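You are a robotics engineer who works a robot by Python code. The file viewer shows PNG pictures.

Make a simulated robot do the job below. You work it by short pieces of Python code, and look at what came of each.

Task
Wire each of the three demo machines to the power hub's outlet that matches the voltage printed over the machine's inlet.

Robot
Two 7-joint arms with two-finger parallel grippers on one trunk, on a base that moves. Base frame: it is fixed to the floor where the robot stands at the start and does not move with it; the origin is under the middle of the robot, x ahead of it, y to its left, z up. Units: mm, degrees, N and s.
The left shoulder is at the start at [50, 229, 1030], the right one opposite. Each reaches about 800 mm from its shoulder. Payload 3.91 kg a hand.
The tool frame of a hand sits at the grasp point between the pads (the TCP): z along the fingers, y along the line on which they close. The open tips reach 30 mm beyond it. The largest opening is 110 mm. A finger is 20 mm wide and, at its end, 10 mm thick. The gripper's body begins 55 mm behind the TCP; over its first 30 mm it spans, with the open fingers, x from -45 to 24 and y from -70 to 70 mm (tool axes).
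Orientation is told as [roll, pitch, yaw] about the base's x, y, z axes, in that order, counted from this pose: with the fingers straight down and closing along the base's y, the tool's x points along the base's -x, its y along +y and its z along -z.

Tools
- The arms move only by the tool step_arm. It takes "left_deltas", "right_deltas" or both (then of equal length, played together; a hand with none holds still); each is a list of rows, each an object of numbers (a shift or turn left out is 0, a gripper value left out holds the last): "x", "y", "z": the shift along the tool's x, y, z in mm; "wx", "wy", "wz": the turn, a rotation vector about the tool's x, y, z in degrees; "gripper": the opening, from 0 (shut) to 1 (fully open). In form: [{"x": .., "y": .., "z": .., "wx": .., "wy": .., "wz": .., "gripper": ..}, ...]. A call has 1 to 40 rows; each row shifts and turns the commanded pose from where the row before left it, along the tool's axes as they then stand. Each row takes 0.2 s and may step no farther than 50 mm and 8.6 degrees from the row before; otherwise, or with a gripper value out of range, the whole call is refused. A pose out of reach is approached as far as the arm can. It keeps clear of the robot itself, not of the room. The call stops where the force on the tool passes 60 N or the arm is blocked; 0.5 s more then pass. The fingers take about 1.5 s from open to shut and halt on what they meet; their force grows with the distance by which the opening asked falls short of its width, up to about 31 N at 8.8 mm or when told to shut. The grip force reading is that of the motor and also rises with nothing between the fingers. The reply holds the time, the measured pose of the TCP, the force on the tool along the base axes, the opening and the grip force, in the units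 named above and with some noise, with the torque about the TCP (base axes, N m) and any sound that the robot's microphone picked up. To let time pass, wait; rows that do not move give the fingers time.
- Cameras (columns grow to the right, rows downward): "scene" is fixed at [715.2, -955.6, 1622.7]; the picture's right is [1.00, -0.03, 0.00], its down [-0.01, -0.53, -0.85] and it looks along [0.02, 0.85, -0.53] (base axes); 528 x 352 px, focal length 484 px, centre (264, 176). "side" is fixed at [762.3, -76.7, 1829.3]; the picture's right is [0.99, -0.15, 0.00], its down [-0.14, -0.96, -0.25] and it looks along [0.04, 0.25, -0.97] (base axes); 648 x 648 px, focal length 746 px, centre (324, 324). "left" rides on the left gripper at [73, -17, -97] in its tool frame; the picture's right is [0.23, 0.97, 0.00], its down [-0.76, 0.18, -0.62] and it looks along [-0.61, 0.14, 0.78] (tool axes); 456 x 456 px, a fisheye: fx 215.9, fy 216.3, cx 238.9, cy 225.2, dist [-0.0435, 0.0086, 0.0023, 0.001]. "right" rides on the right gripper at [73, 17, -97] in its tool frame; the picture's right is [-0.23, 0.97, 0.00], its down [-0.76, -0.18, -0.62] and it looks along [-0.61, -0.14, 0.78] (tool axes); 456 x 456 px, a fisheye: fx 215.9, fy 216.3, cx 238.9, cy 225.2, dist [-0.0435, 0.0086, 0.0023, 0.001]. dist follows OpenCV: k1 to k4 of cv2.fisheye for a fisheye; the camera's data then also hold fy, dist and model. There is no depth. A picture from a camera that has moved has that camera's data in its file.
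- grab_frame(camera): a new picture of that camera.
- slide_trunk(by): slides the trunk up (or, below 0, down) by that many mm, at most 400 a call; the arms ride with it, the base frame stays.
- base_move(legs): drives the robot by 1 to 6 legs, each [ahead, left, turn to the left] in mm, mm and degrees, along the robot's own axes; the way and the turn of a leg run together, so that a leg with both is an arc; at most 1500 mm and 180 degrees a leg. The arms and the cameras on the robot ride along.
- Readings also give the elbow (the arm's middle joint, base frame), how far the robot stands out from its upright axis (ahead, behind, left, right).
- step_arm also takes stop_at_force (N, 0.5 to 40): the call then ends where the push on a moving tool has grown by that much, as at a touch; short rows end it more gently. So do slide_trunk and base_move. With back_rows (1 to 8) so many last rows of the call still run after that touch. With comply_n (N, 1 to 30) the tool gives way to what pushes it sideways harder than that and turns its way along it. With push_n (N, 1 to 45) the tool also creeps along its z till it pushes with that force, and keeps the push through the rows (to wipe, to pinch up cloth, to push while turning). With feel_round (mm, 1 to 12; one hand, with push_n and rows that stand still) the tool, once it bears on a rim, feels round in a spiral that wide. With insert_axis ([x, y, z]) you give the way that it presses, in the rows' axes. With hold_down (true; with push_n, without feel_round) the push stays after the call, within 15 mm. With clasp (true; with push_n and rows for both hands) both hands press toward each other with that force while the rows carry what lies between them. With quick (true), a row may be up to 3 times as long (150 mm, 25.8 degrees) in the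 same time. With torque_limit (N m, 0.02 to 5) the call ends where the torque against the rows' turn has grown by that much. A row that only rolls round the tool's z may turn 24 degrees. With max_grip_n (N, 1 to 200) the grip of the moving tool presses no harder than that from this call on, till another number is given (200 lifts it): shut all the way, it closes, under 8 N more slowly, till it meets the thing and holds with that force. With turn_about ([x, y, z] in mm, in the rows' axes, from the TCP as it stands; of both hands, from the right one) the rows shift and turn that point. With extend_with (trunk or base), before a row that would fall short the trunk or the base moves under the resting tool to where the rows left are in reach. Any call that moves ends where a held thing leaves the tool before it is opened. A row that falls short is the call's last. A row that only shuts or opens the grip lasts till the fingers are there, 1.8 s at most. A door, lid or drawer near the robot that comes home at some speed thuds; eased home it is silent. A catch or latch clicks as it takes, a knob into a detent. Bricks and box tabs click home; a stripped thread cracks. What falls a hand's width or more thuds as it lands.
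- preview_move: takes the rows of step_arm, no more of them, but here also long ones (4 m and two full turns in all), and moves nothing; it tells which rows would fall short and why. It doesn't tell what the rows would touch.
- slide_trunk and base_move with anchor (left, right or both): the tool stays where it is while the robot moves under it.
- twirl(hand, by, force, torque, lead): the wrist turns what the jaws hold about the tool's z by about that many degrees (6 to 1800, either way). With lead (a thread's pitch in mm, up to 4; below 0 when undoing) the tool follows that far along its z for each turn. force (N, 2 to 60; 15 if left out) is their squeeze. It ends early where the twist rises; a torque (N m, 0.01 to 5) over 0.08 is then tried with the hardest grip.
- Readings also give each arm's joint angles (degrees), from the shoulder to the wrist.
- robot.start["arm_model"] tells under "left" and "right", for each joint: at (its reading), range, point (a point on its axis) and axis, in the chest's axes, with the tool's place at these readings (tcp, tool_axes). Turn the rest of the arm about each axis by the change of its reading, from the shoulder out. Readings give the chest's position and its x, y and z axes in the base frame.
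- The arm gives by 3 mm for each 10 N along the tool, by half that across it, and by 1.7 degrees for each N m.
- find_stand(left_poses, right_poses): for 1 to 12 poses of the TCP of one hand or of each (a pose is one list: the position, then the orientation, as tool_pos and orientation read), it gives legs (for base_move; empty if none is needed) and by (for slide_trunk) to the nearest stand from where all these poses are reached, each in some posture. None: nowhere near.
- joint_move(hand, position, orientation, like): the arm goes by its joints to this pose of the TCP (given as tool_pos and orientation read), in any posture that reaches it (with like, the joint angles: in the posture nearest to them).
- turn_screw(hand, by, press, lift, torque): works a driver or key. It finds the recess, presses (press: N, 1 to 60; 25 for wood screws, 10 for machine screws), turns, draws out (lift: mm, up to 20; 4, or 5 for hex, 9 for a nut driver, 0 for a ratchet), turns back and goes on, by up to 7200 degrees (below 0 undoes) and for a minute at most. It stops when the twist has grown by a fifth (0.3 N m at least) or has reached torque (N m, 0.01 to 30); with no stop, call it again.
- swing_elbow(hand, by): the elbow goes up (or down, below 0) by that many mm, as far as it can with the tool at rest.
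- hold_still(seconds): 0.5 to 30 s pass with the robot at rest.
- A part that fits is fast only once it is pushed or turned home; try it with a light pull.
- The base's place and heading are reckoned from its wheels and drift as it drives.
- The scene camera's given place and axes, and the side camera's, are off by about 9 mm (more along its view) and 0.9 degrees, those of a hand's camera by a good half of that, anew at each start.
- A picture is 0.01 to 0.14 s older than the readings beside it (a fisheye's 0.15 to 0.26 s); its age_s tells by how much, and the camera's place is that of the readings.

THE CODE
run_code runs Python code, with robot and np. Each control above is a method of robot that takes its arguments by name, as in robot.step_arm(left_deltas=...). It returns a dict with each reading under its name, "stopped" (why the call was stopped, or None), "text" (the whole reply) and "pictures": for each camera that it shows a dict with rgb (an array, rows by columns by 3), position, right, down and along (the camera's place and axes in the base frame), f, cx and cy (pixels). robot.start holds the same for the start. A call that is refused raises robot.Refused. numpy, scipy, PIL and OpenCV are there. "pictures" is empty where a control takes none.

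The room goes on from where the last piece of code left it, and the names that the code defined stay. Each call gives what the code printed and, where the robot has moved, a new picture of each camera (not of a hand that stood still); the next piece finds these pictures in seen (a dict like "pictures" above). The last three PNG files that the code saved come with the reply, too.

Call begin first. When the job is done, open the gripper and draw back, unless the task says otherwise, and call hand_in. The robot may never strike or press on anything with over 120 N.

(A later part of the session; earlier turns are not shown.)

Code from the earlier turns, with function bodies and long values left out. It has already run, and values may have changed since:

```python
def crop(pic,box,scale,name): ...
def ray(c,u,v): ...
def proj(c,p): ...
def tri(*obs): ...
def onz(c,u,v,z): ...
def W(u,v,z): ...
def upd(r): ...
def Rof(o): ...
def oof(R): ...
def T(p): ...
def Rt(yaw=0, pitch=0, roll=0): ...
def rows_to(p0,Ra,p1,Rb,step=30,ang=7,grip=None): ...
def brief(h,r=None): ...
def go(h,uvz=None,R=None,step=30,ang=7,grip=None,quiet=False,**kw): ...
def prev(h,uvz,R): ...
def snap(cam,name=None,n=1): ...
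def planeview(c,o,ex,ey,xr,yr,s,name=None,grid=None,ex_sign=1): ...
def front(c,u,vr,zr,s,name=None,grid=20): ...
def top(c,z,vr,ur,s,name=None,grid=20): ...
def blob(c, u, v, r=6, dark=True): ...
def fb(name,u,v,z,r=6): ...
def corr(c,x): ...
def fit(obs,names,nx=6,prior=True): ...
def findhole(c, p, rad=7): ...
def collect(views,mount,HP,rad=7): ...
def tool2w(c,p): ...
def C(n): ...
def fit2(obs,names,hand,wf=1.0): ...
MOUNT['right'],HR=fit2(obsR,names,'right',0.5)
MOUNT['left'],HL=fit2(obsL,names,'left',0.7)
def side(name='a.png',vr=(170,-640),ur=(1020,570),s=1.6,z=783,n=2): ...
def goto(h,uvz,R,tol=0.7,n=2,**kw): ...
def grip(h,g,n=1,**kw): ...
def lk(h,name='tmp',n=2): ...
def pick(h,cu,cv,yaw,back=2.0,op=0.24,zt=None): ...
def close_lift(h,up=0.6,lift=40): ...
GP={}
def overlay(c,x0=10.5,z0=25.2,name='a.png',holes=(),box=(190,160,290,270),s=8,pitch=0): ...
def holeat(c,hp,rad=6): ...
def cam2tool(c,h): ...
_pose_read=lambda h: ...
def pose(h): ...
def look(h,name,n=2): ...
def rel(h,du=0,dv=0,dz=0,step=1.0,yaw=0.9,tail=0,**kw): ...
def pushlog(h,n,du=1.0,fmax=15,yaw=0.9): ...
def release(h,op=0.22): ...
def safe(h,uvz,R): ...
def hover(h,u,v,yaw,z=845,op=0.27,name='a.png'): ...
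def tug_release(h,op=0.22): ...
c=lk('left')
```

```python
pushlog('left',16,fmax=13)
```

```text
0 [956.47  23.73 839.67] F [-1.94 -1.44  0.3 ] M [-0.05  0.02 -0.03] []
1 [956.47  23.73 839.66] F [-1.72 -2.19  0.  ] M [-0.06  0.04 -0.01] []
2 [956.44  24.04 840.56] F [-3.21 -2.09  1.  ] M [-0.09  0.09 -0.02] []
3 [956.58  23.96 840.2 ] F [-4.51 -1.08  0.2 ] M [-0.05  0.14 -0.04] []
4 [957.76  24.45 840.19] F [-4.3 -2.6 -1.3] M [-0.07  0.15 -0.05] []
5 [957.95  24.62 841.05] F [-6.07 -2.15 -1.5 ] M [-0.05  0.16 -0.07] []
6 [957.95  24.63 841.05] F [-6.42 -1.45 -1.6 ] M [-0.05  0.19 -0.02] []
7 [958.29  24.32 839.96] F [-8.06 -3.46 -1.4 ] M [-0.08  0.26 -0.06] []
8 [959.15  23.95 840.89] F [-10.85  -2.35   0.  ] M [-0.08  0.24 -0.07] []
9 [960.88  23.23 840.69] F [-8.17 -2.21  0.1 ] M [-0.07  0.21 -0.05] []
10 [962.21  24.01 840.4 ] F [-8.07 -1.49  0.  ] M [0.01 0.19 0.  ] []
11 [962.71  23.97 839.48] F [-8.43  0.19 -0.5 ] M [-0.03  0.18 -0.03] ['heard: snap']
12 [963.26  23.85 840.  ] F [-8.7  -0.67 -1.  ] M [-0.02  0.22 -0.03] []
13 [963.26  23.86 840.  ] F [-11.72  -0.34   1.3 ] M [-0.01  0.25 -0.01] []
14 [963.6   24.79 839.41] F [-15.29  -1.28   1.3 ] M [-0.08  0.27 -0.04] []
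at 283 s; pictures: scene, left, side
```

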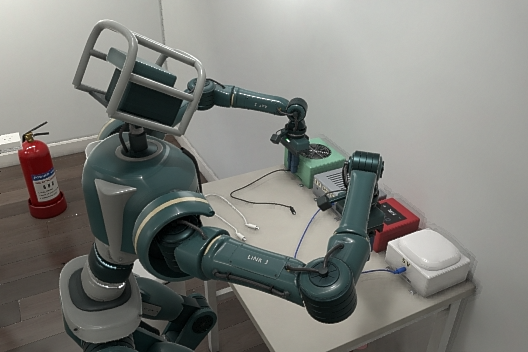

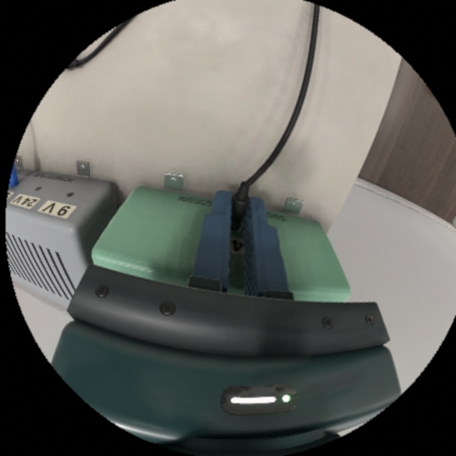

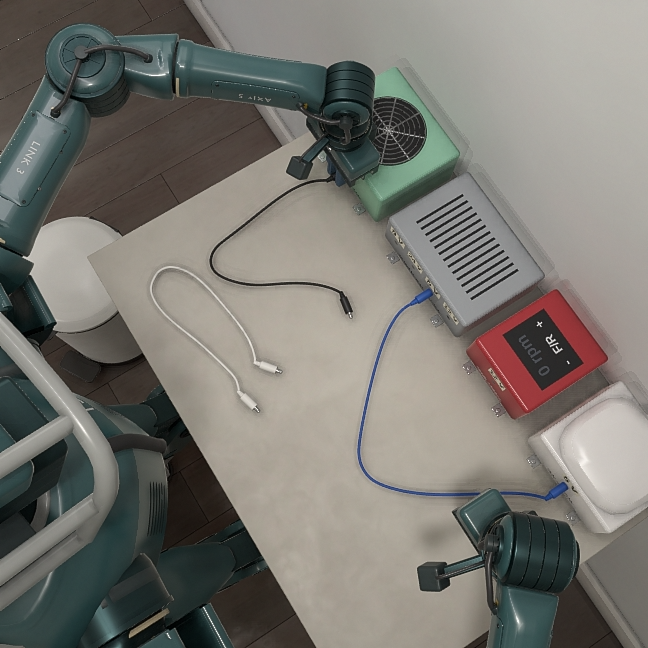

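```python
tug_release('left')
go('left',(900,70,890),Rt(0),grip=0.8)
c=lk('left');crop(c,(100,160,300,300),5,'b.png')
go('left',(800,170,980),Rt(0))
side('c.png')
prev('right',(968,-153.6,840),Rt(0.9))
go('right',(850,-300,900),Rt(-50))
hover('right',872,-145,-101)
```

```text
pull
0 [963.54  25.32 839.26] F [-11.98  -2.19   1.7 ] M [-0.04  0.19 -0.05] []
0 [963.49  25.33 839.2 ] F [-11.62  -2.12   0.7 ] M [-0.02  0.21 -0.04] []
0 [963.52  25.31 839.15] F [-8.2  -1.54 -0.9 ] M [-0.03  0.2  -0.02] []
0 [963.77  25.05 839.16] F [-8.51 -1.74 -1.5 ] M [-0.06  0.21 -0.08] []
0 [963.7   24.55 839.6 ] F [-5.82 -0.08 -0.9 ] M [-0.01  0.12  0.  ] []
0 [963.7   24.51 839.62] F [-5.04  0.46 -1.8 ] M [-0.05  0.11 -0.02] []
0 [964.06  25.12 839.52] F [-3.72 -1.76 -1.9 ] M [-0.05  0.1  -0.01] []
0 [963.    24.62 839.64] F [-0.63 -2.45 -3.  ] M [-0.05  0.06 -0.05] []
0 [962.7   24.55 839.48] F [ 2.18 -2.26 -2.8 ] M [-0.08  0.01 -0.05] []
reseat
0 [962.66  24.57 839.43] F [ 1.94 -2.81 -3.6 ] M [-0.06 -0.02 -0.05] []
1 [963.33  24.39 839.92] F [-0.57 -2.04 -2.8 ] M [-0.06  0.05 -0.07] []
2 [963.03  25.18 839.37] F [-2.73 -1.75 -2.  ] M [-0.07  0.07 -0.01] []
3 [963.66  25.58 840.12] F [-6.11 -2.24 -1.8 ] M [-0.09  0.15 -0.03] []
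4 [962.97  24.68 839.11] F [-9.73 -2.3  -1.2 ] M [-0.05  0.18 -0.03] []
0 [963.02  24.67 839.16] F [-8.55 -1.83 -1.2 ] M [-0.05  0.22 -0.05] []
1 [963.33  24.42 839.33] F [-4.98 -1.65 -1.6 ] M [-0.    0.17 -0.05] []
left uvz [963.3   24.55 839.41] ori [0.6 0.6 1.2] F [ 0.38 -1.37  0.1 ] w 24.6 gf 0.1 stop None t 298.6
left uvz [959.46  24.75 844.98] ori [0.3 0.  1.2] F [-1.23  0.43  0.  ] w 24.6 gf 0.1 stop None t 299.6
   > left joints allow a turn about the tool's z of: [30.0, -320.0]
left uvz [949.88  25.35 888.76] ori [0.3 0.1 1.2] F [ 0.42 -0.29  0.4 ] w 24.6 gf 0.1 stop None t 301.0
   > left joints allow a turn about the tool's z of: [30.0, -320.0]
left uvz [900.49  69.73 890.24] ori [ 0.4  0.  -0.1] F [0.22 0.01 0.  ] w 88.1 gf 0.0 stop None t 302.1
   > left joints allow a turn about the tool's z of: [30.0, -310.0]
left uvz [799.77 170.67 979.89] ori [-0.2  0.1  0. ] F [-0.13 -1.04 -0.3 ] w 88.1 gf 0.0 stop None t 304.2
   > left joints allow a turn about the tool's z of: [20.0, -320.0]
every row is in reach
right uvz [ 851.16 -299.31  897.8 ] ori [ -0.3  -0.4 -50.2] F [-1.3   0.02  0.4 ] w 65.6 gf 0.0 stop None t 306.3
   > right joints allow a turn about the tool's z of: [250.0, -110.0]
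right uvz [ 872.13 -145.93  845.48] ori [   0.2    0.2 -101.1] F [ 0.6  -1.13  0.7 ] w 29.5 gf 0.1 stop None t 309.0
at 309 s; pictures: scene, right, left, side, b.png, c.png, a.png
```

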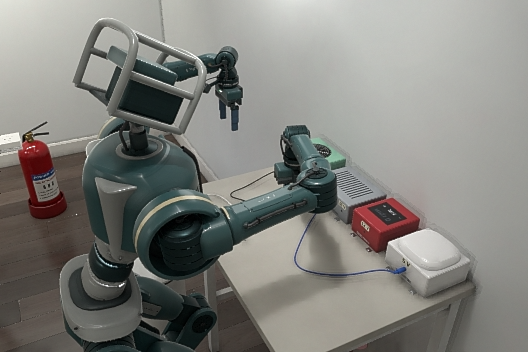

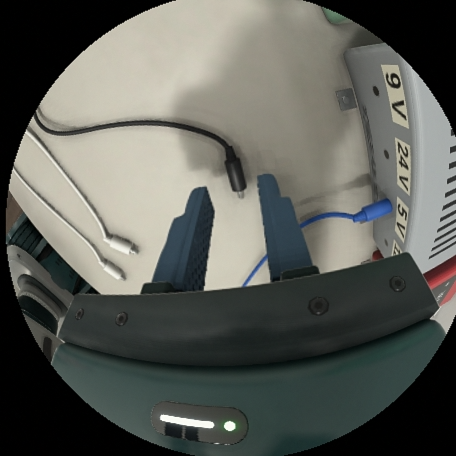

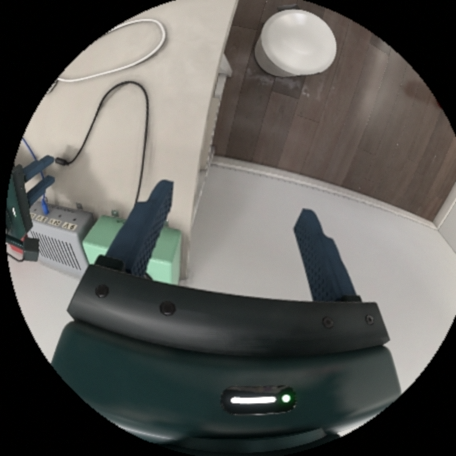

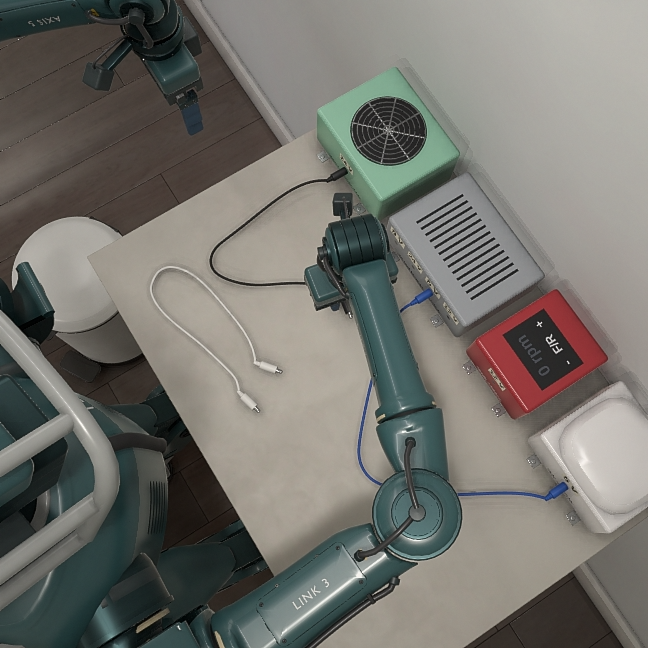

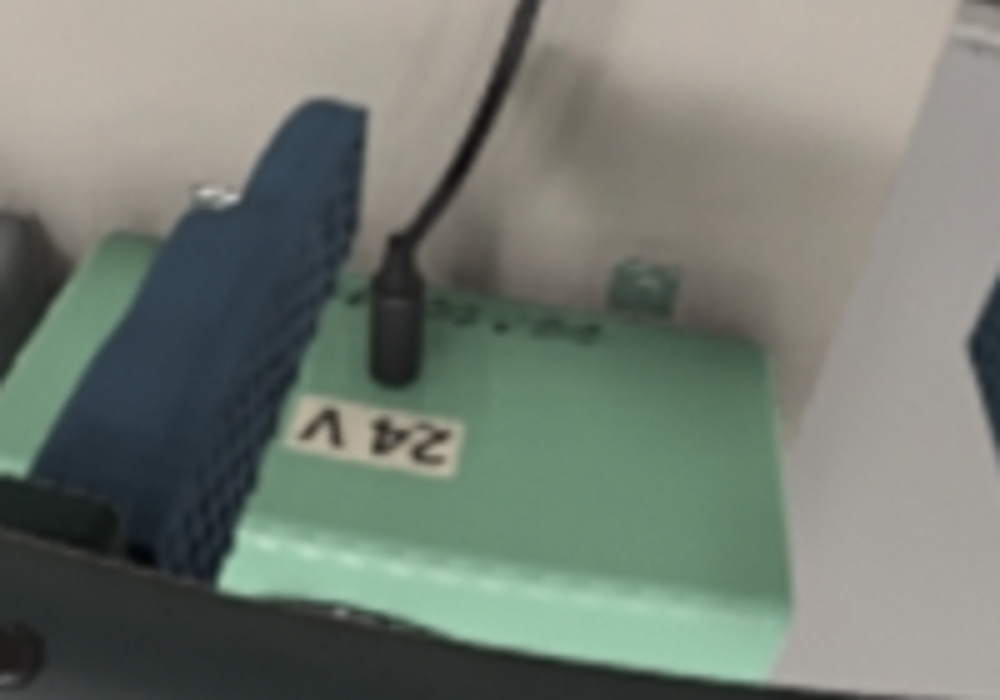

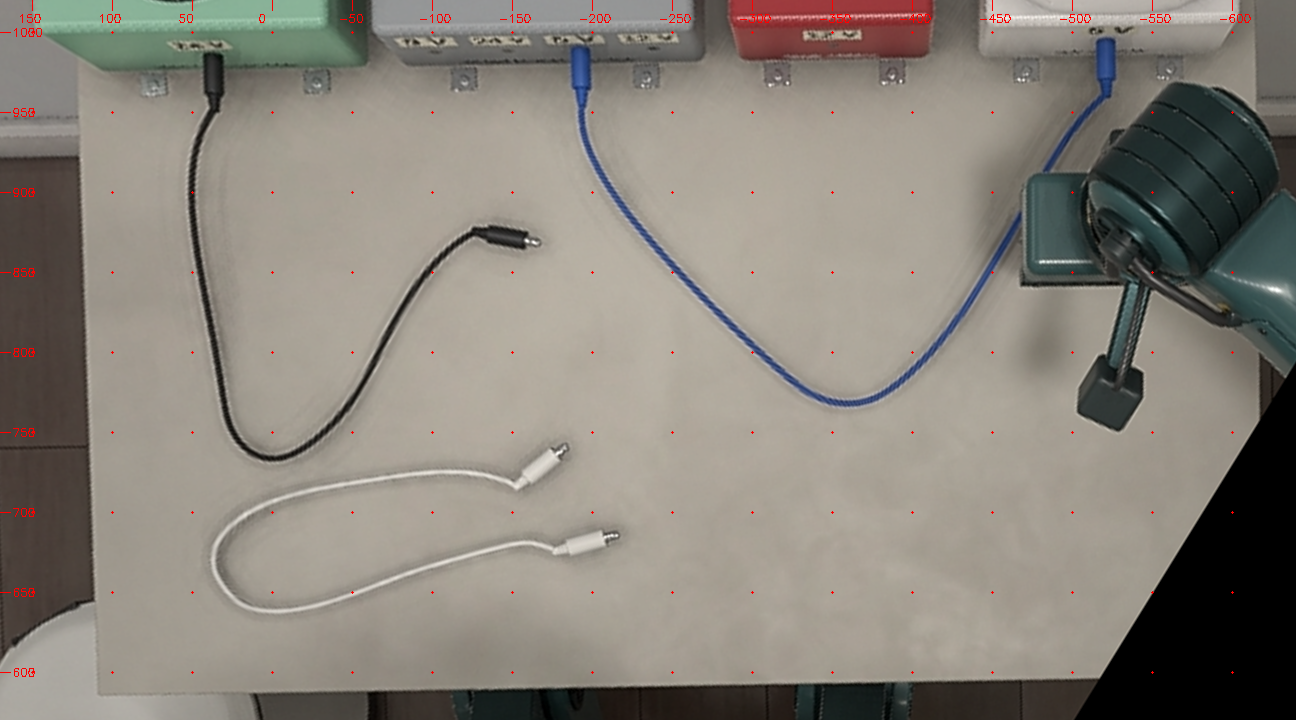

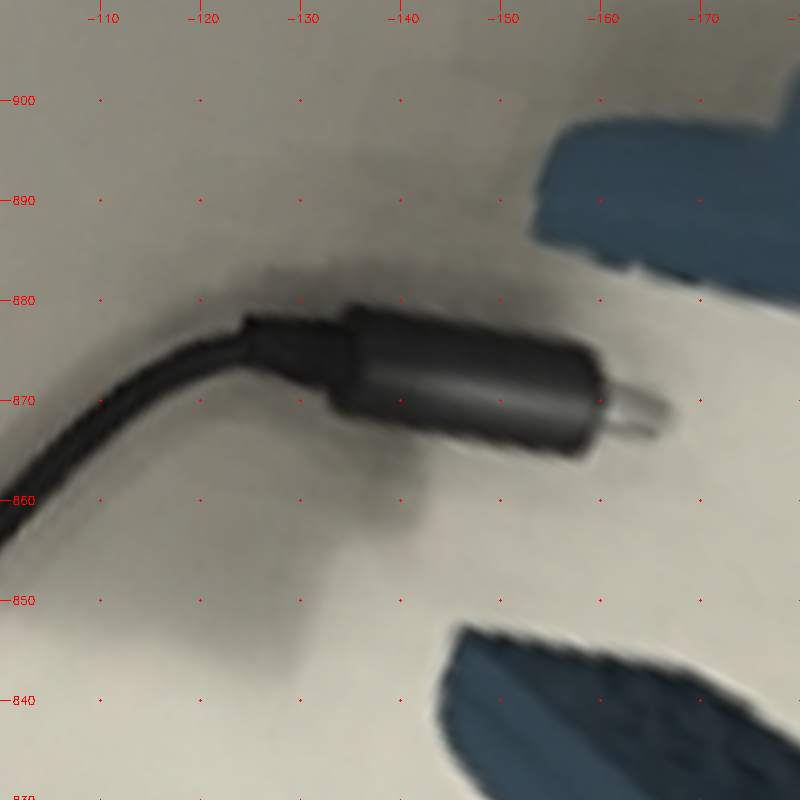

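```python
pick('right',872.1,-146,-100)
close_lift('right')
print('grip pose',T(GP['right'][0]))
safe('right',(900,-140,852),Rt(0.9))
goto('right',(900,-140,852),Rt(0.9),step=12,tol=3)
safe('right',(968,-153.6,840),Rt(0.9))
goto('right',(940,-146,840),Rt(0.9),step=12,tol=1.5)
c=lk('right');overlay(c,x0=10,holes=[HR['h2'],HR['h1']],box=(190,160,320,280));print(holeat(c,HR['h2']),holeat(c,HR['h1']),HR['h1'])
side('b.png')
```

```text
right uvz [ 871.7  -143.37  829.51] ori [  0.1   0.1 -99.6] F [-0.22 -0.01  0.  ] w 27.2 gf 0.0 stop None t 311.4
right uvz [ 873.33 -144.67  813.79] ori [   0.1    0.1 -100.1] F [-0.25 -0.33 -1.3 ] w 27.2 gf 0.0 stop None t 313.4
right uvz [ 872.01 -143.25  809.37] ori [   0.1    0.1 -100.1] F [ 0.31 -0.03  1.3 ] w 26.5 gf 0.1 stop stopped in row 6 (right hand): the force on the tool changed by as much as was asked; the commanded pose now lies on the row's line, as far along as the tool got t 315.1
right uvz [ 872.97 -143.36  811.11] ori [   0.1    0.1 -100.1] F [-0.21  0.53  0.1 ] w 10.5 gf 31.1 stop None t 316.4
right uvz [ 873.2  -144.07  851.18] ori [   0.1    0.1 -100.1] F [-0.3  -0.19  0.2 ] w 10.5 gf 30.5 stop None t 318.5
grip pose [ 872.97 -143.36  811.11]
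right uvz [ 899.61 -138.45  853.55] ori [0.  0.3 0.8] F [-0.8  -0.09 -0.6 ] w 10.5 gf 30.6 stop None t 321.9
right uvz [ 940.79 -147.01  839.15] ori [ 0.1 -0.3  1.1] F [-0.56 -0.52  0.3 ] w 10.5 gf 31.0 stop None t 324.3
(array([ 978.7 , -153.56,  814.18]), (np.float64(237.55057842345977), np.float64(246.3999192897498))) (array([ 977.63, -109.5 ,  813.98]), (np.float64(299.15648985161187), np.float64(235.74850758997104))) [ 977.63 -109.55  814.32]
at 325 s; pictures: scene, right, side, a.png, b.png
```

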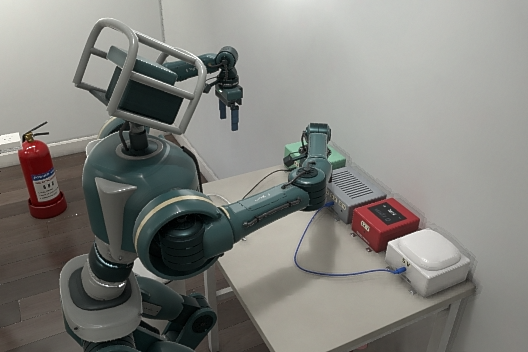

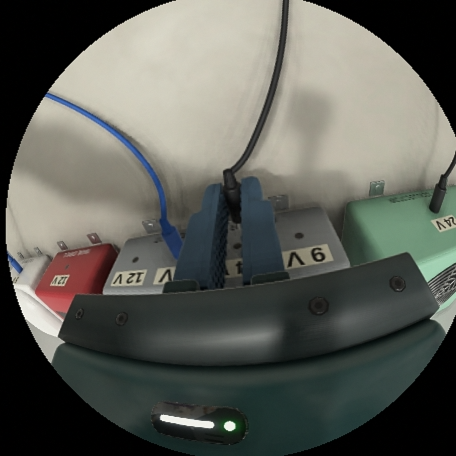

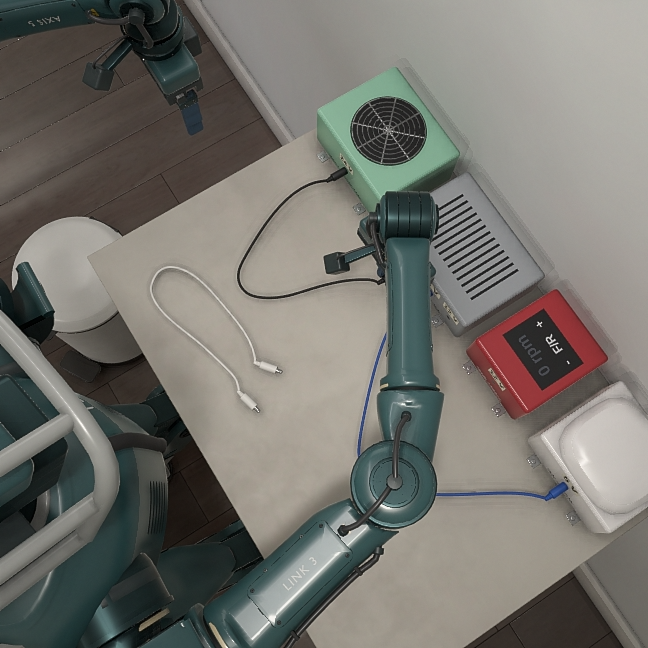

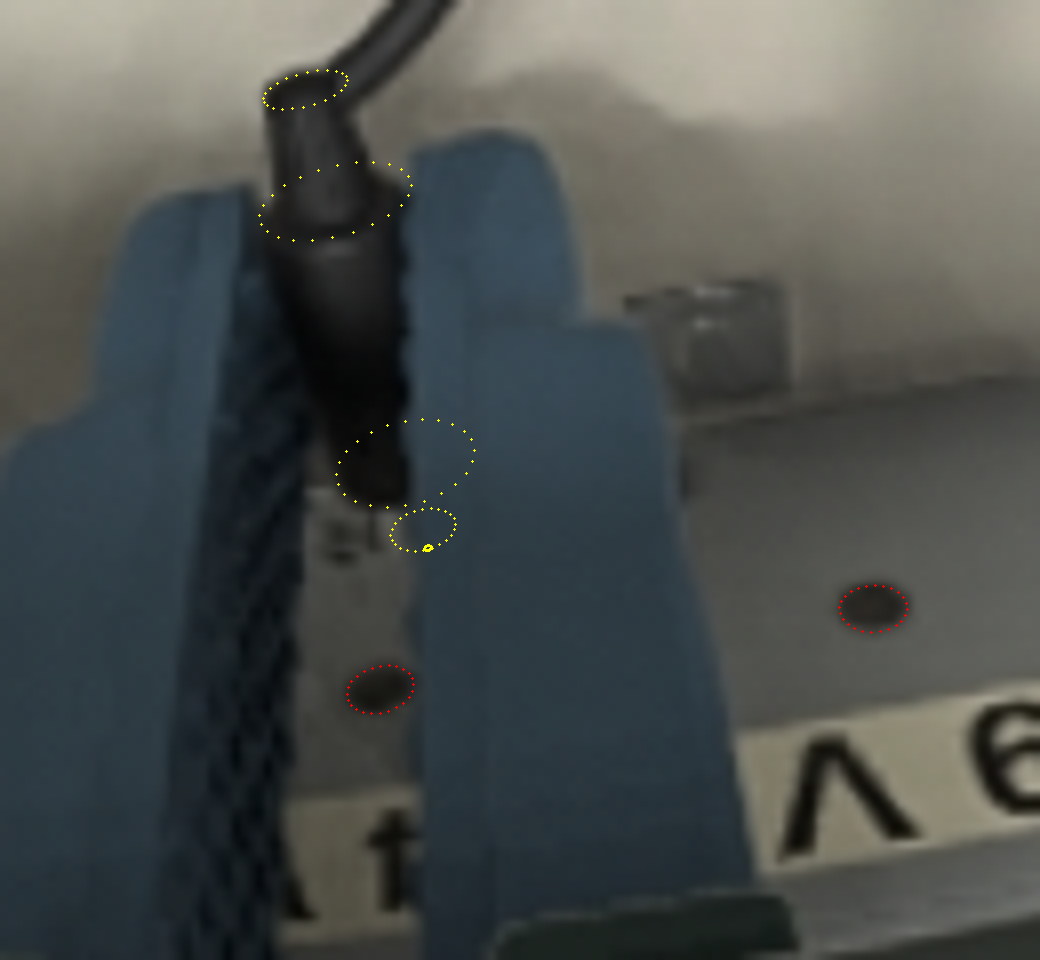

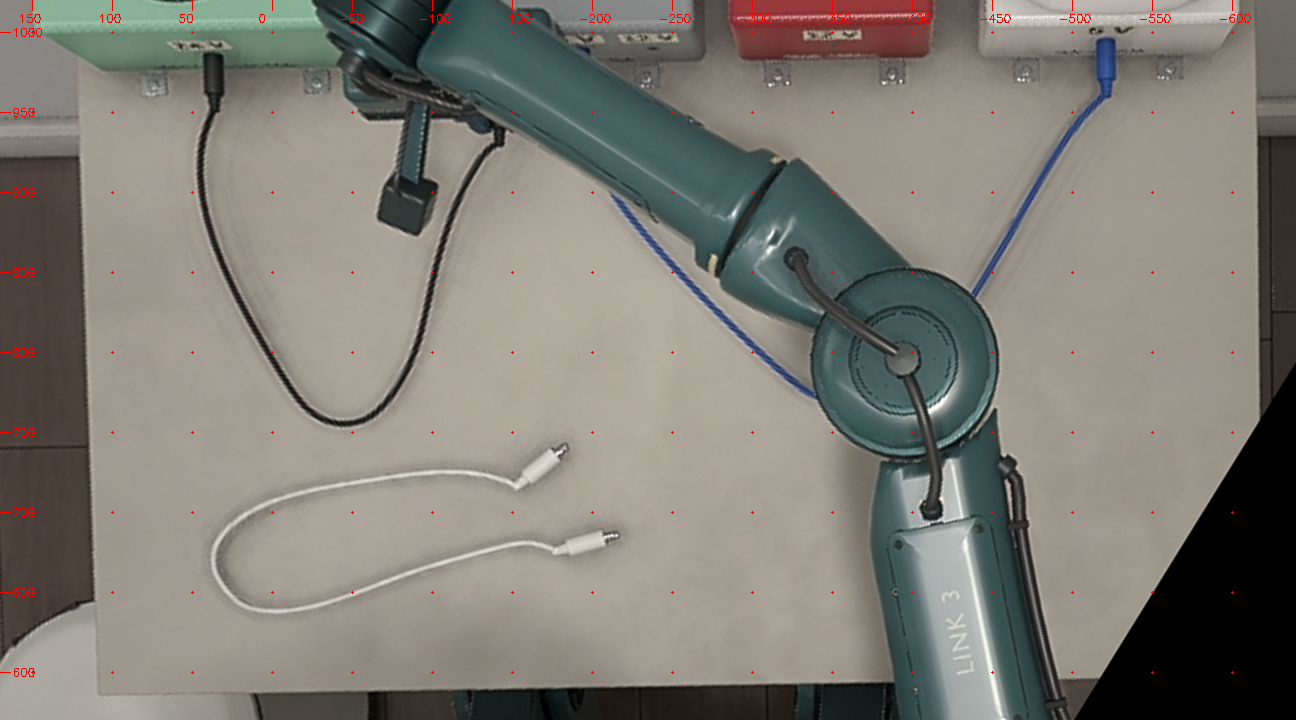

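```python
def insert(h,hp,x0,zoff=25.7):
    goto(h,(hp[0]-42+x0,hp[1]-0.2,hp[2]+zoff),Rt(0.9),step=8,tol=0.8)
    rel(h,18,stop_at_force=4)
    print('expect mouth',hp[0]-31.3+x0,'seat',hp[0]-24.5+x0)
    pushlog(h,17,fmax=13)
    c=lk(h);overlay(c,x0=x0,holes=[hp],name='b.png')
insert('right',HR['h2'],10)
```

```text
right uvz [ 946.33 -153.69  838.65] ori [0.2 0.3 0.7] F [-0.72  0.1   0.2 ] w 10.5 gf 30.6 stop None t 326.8
right uvz [ 954.93 -153.5   839.28] ori [0.2 0.2 0.7] F [-1.21 -0.02  0.8 ] w 10.5 gf 31.1 stop stopped in row 11 (right hand): the force on the tool changed by as much as was asked; the commanded pose now lies on the row's line, as far along as the tool got t 329.5
   > right joints allow a turn about the tool's z of: [300.0, -40.0]
   > stopped in row 11 (right hand): the force on the tool changed by as much as was asked; the commanded pose now lies on the row's line, as far along as the tool got
expect mouth 957.4047665894468 seat 964.2047665894468
0 [ 955.21 -153.56  839.21] F [-1.39  0.82  2.3 ] M [ 0.   -0.04  0.02] []
1 [ 955.39 -153.08  839.53] F [-1.44  0.96  2.6 ] M [ 0.04 -0.04  0.02] []
2 [ 957.09 -154.02  840.36] F [-1.43  1.72  0.4 ] M [0.04 0.04 0.03] []
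3 [ 957.44 -153.26  838.86] F [-3.77  0.12  1.9 ] M [-0.02  0.06  0.01] []
4 [ 957.78 -153.94  839.97] F [-4.16 -1.02  0.2 ] M [-0.03  0.08  0.02] []
5 [ 958.13 -153.92  839.99] F [-5.1  -0.94  0.1 ] M [0.   0.08 0.02] []
6 [ 958.95 -153.16  839.39] F [-6.26 -0.1   2.  ] M [-0.01  0.11 -0.01] []
7 [ 959.13 -153.06  840.05] F [-7.95 -0.46  2.7 ] M [0.02 0.14 0.01] []
8 [ 959.81 -153.29  839.14] F [-8.36  0.6   2.6 ] M [-0.    0.17  0.02] []
9 [ 961.05 -152.76  839.52] F [-10.85  -0.61   3.6 ] M [-0.07  0.23 -0.03] []
10 [ 961.94 -153.12  839.68] F [-8.45 -0.35  2.5 ] M [-0.01  0.16  0.04] []
11 [ 963.85 -153.53  839.84] F [-8.18 -1.99  1.9 ] M [-0.01  0.17 -0.02] ['heard: snap']
12 [ 963.91 -153.56  839.84] F [-6.96 -1.44  2.2 ] M [-0.01  0.17 -0.02] []
13 [ 964.53 -153.17  839.37] F [-9.58 -1.71  0.4 ] M [-0.04  0.24 -0.04] []
14 [ 964.63 -153.2   839.38] F [-11.81  -2.04   3.7 ] M [-0.02  0.24 -0.07] []
15 [ 964.99 -153.32  839.78] F [-13.27  -1.4    1.4 ] M [-0.03  0.34 -0.02] []
at 344 s; pictures: scene, right, side, b.png
```

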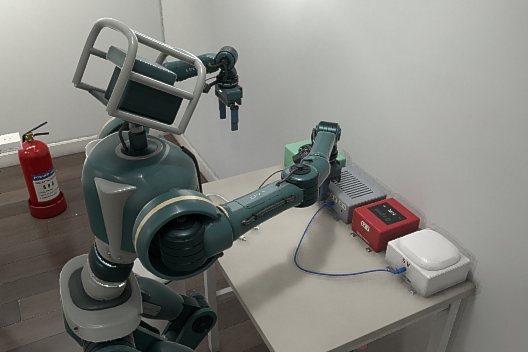

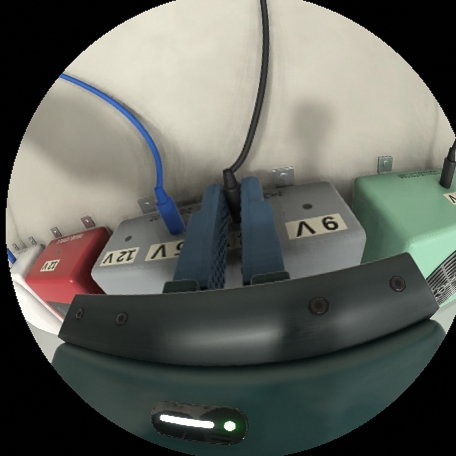

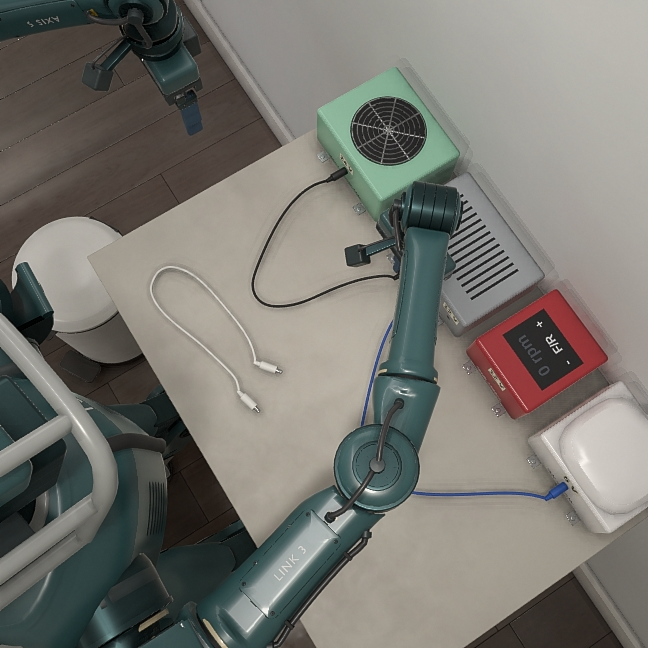

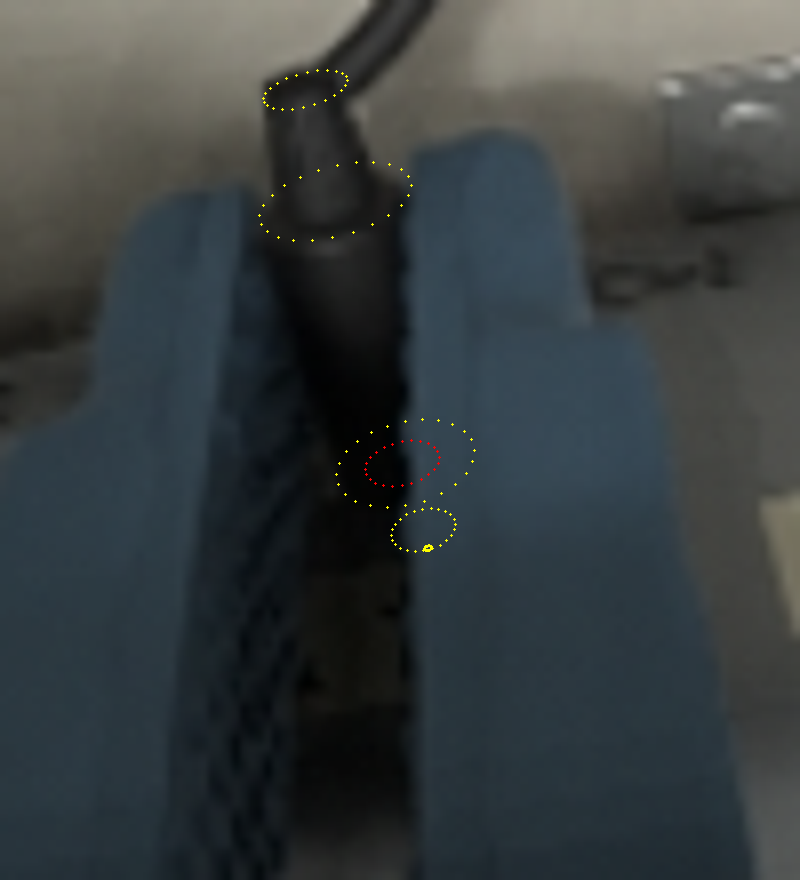

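```python
tug_release('right')
go('right',(880,-190,900),Rt(0),grip=0.8)
c=lk('right');crop(c,(130,160,350,300),5,'b.png')
go('right',(780,-190,890),Rt(-30))
hover('right',728,-167,-52)
```

```text
pull
0 [ 965.   -153.32  839.73] F [-13.17  -1.67   1.8 ] M [-0.04  0.32 -0.01] []
0 [ 964.59 -153.06  839.39] F [-10.63  -2.34   1.2 ] M [-0.03  0.29 -0.03] []
0 [ 964.87 -152.45  840.19] F [-8.32 -1.82  0.6 ] M [-0.04  0.25 -0.02] []
0 [ 964.49 -153.57  839.7 ] F [-7.02  0.67  0.6 ] M [-0.01  0.25  0.  ] []
0 [ 964.21 -153.01  839.94] F [-4.09 -0.61  0.7 ] M [0.01 0.14 0.01] []
0 [ 964.47 -152.8   840.04] F [-2.55  1.66  0.  ] M [0.07 0.09 0.04] []
0 [ 963.82 -153.53  839.55] F [-0.64  0.28  1.5 ] M [ 0.05 -0.02  0.  ] []
0 [ 963.75 -153.4   839.46] F [2.76 0.32 0.3 ] M [ 0.01 -0.02 -0.01] []
reseat
0 [ 963.85 -153.44  839.53] F [0.24 0.55 0.5 ] M [-0.03 -0.02  0.01] []
1 [ 964.16 -153.58  839.7 ] F [-2.85  0.48  0.6 ] M [0.01 0.08 0.  ] []
2 [ 963.92 -154.21  838.96] F [-3.69  1.29  0.6 ] M [0.   0.13 0.04] []
3 [ 964.66 -153.62  840.83] F [-7.55 -1.29  0.5 ] M [ 0.01  0.18 -0.04] []
0 [ 964.61 -153.61  840.75] F [-5.21 -1.43  1.  ] M [-0.03  0.12 -0.02] []
1 [ 963.96 -153.41  839.75] F [-1.88 -0.05  0.2 ] M [0.01 0.12 0.02] []
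right uvz [ 965.59 -153.58  838.87] ori [ 0.  -0.1  0.6] F [ 0.25 -0.44  0.1 ] w 24.5 gf 0.1 stop None t 357.5
right uvz [ 959.68 -153.96  843.6 ] ori [0.  0.  0.7] F [ 0.35 -0.7   0.5 ] w 24.5 gf 0.1 stop None t 358.5
   > right joints allow a turn about the tool's z of: [300.0, -40.0]
right uvz [ 949.9  -152.06  887.71] ori [0.1 0.1 0.6] F [-0.34  0.48 -0.7 ] w 24.5 gf 0.1 stop None t 360.0
   > right joints allow a turn about the tool's z of: [300.0, -40.0]
right uvz [ 881.88 -193.91  900.62] ori [0.3 0.  0.1] F [-0.17 -0.14  0.3 ] w 87.6 gf 0.0 stop None t 361.2
   > right joints allow a turn about the tool's z of: [310.0, -60.0]
right uvz [ 780.69 -187.53  889.74] ori [ -0.1  -0.4 -30. ] F [-0.57 -0.3   0.3 ] w 87.6 gf 0.1 stop None t 363.1
   > right joints allow a turn about the tool's z of: [280.0, -110.0]
right uvz [ 727.27 -166.92  845.17] ori [  0.   -0.4 -51.6] F [0.83 0.4  0.  ] w 29.8 gf 0.1 stop None t 365.4
at 366 s; pictures: scene, right, side, b.png, a.png
```

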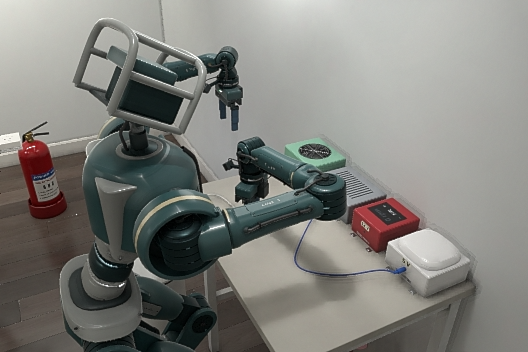

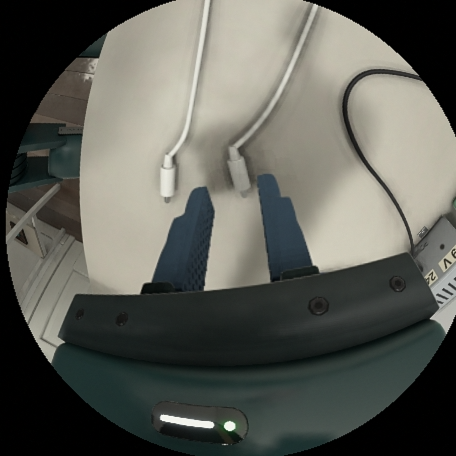

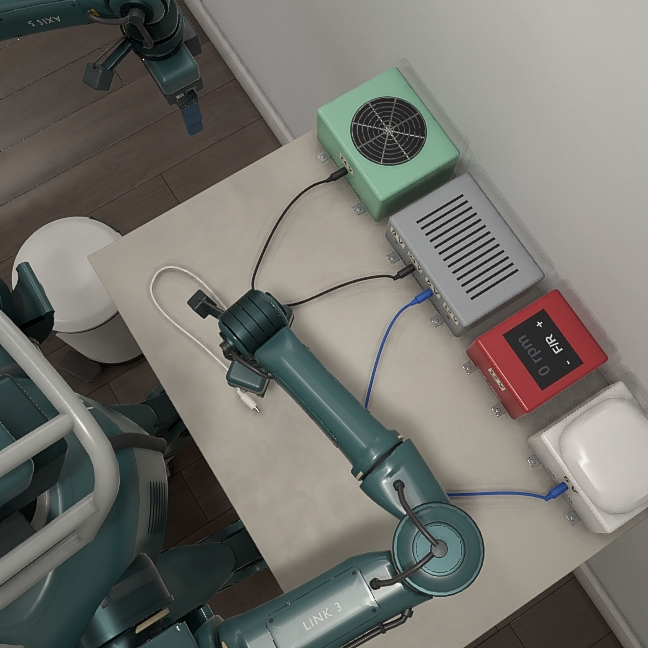

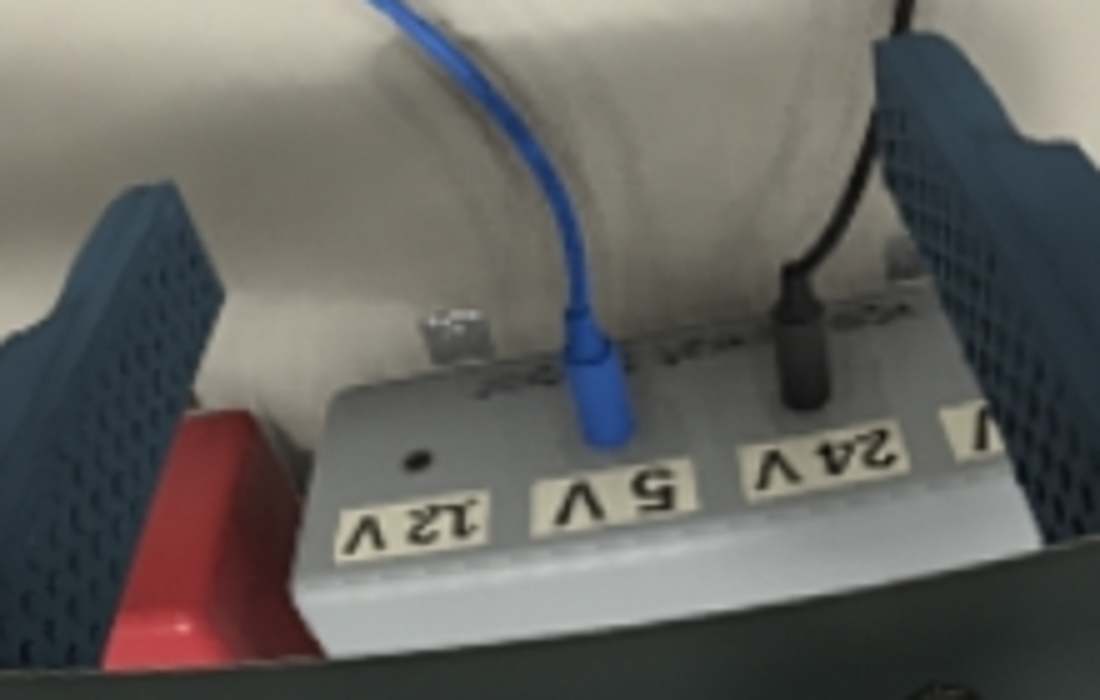

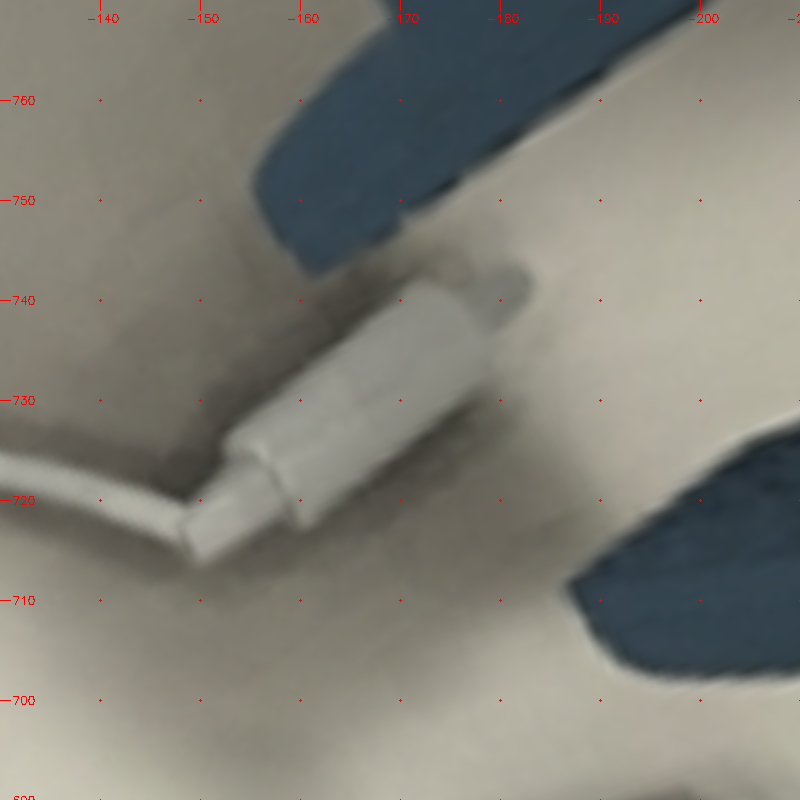

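```python
pick('right',729,-166,-52)
close_lift('right',lift=56)
print('grip pose',T(GP['right'][0]))
goto('right',(790,-290,875),Rt(-25),step=12,tol=4)
side('c.png')
goto('right',(915,-275,868),Rt(0.9),step=12,tol=4)
goto('right',(943,-272,840),Rt(0.9),step=10,tol=1.5)
c=lk('right');overlay(c,x0=10,holes=[HR['h4']],box=(190,160,320,280));print(holeat(c,HR['h4']),HR['h4'])
side('b.png')
```

```text
right uvz [ 727.31 -164.92  830.25] ori [  0.1   0.3 -51.6] F [-0.35 -0.06  0.  ] w 26.9 gf 0.0 stop None t 367.8
right uvz [ 727.02 -165.46  816.19] ori [  0.3  -0.2 -51.8] F [ 0.47 -0.42  0.3 ] w 26.9 gf 0.1 stop None t 369.8
right uvz [ 726.89 -164.95  810.45] ori [  0.1   0.  -52. ] F [ 0.29  0.42 -0.2 ] w 26.4 gf 0.1 stop stopped in row 7 (right hand): the force on the tool changed by as much as was asked; the commanded pose now lies on the row's line, as far along as the tool got t 371.6
right uvz [ 727.15 -164.21  810.83] ori [  0.1   0.  -52. ] F [-0.02 -0.54 -0.4 ] w 10.3 gf 31.2 stop None t 372.7
right uvz [ 728.12 -164.93  866.98] ori [  0.1   0.  -52. ] F [-1.33 -1.05  0.4 ] w 10.3 gf 30.8 stop None t 374.8
grip pose [ 727.15 -164.21  810.83]
right uvz [ 790.39 -290.38  875.33] ori [ -0.1  -0.1 -25.2] F [ 0.03  0.31 -0.1 ] w 10.3 gf 30.8 stop None t 377.5
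right uvz [ 915.28 -274.74  868.12] ori [0.  0.  1.1] F [-0.38  0.38 -0.4 ] w 10.3 gf 30.3 stop None t 381.8
right uvz [ 943.62 -271.84  840.25] ori [-0.1  0.   0.8] F [-0.1   0.26  0.5 ] w 10.3 gf 31.4 stop None t 384.0
(array([ 980.53, -241.42,  813.51]), (np.float64(289.5543636742345), np.float64(234.53228494063737))) [ 980.53 -242.07  813.41]
at 384 s; pictures: scene, right, side, c.png, a.png, b.png
```

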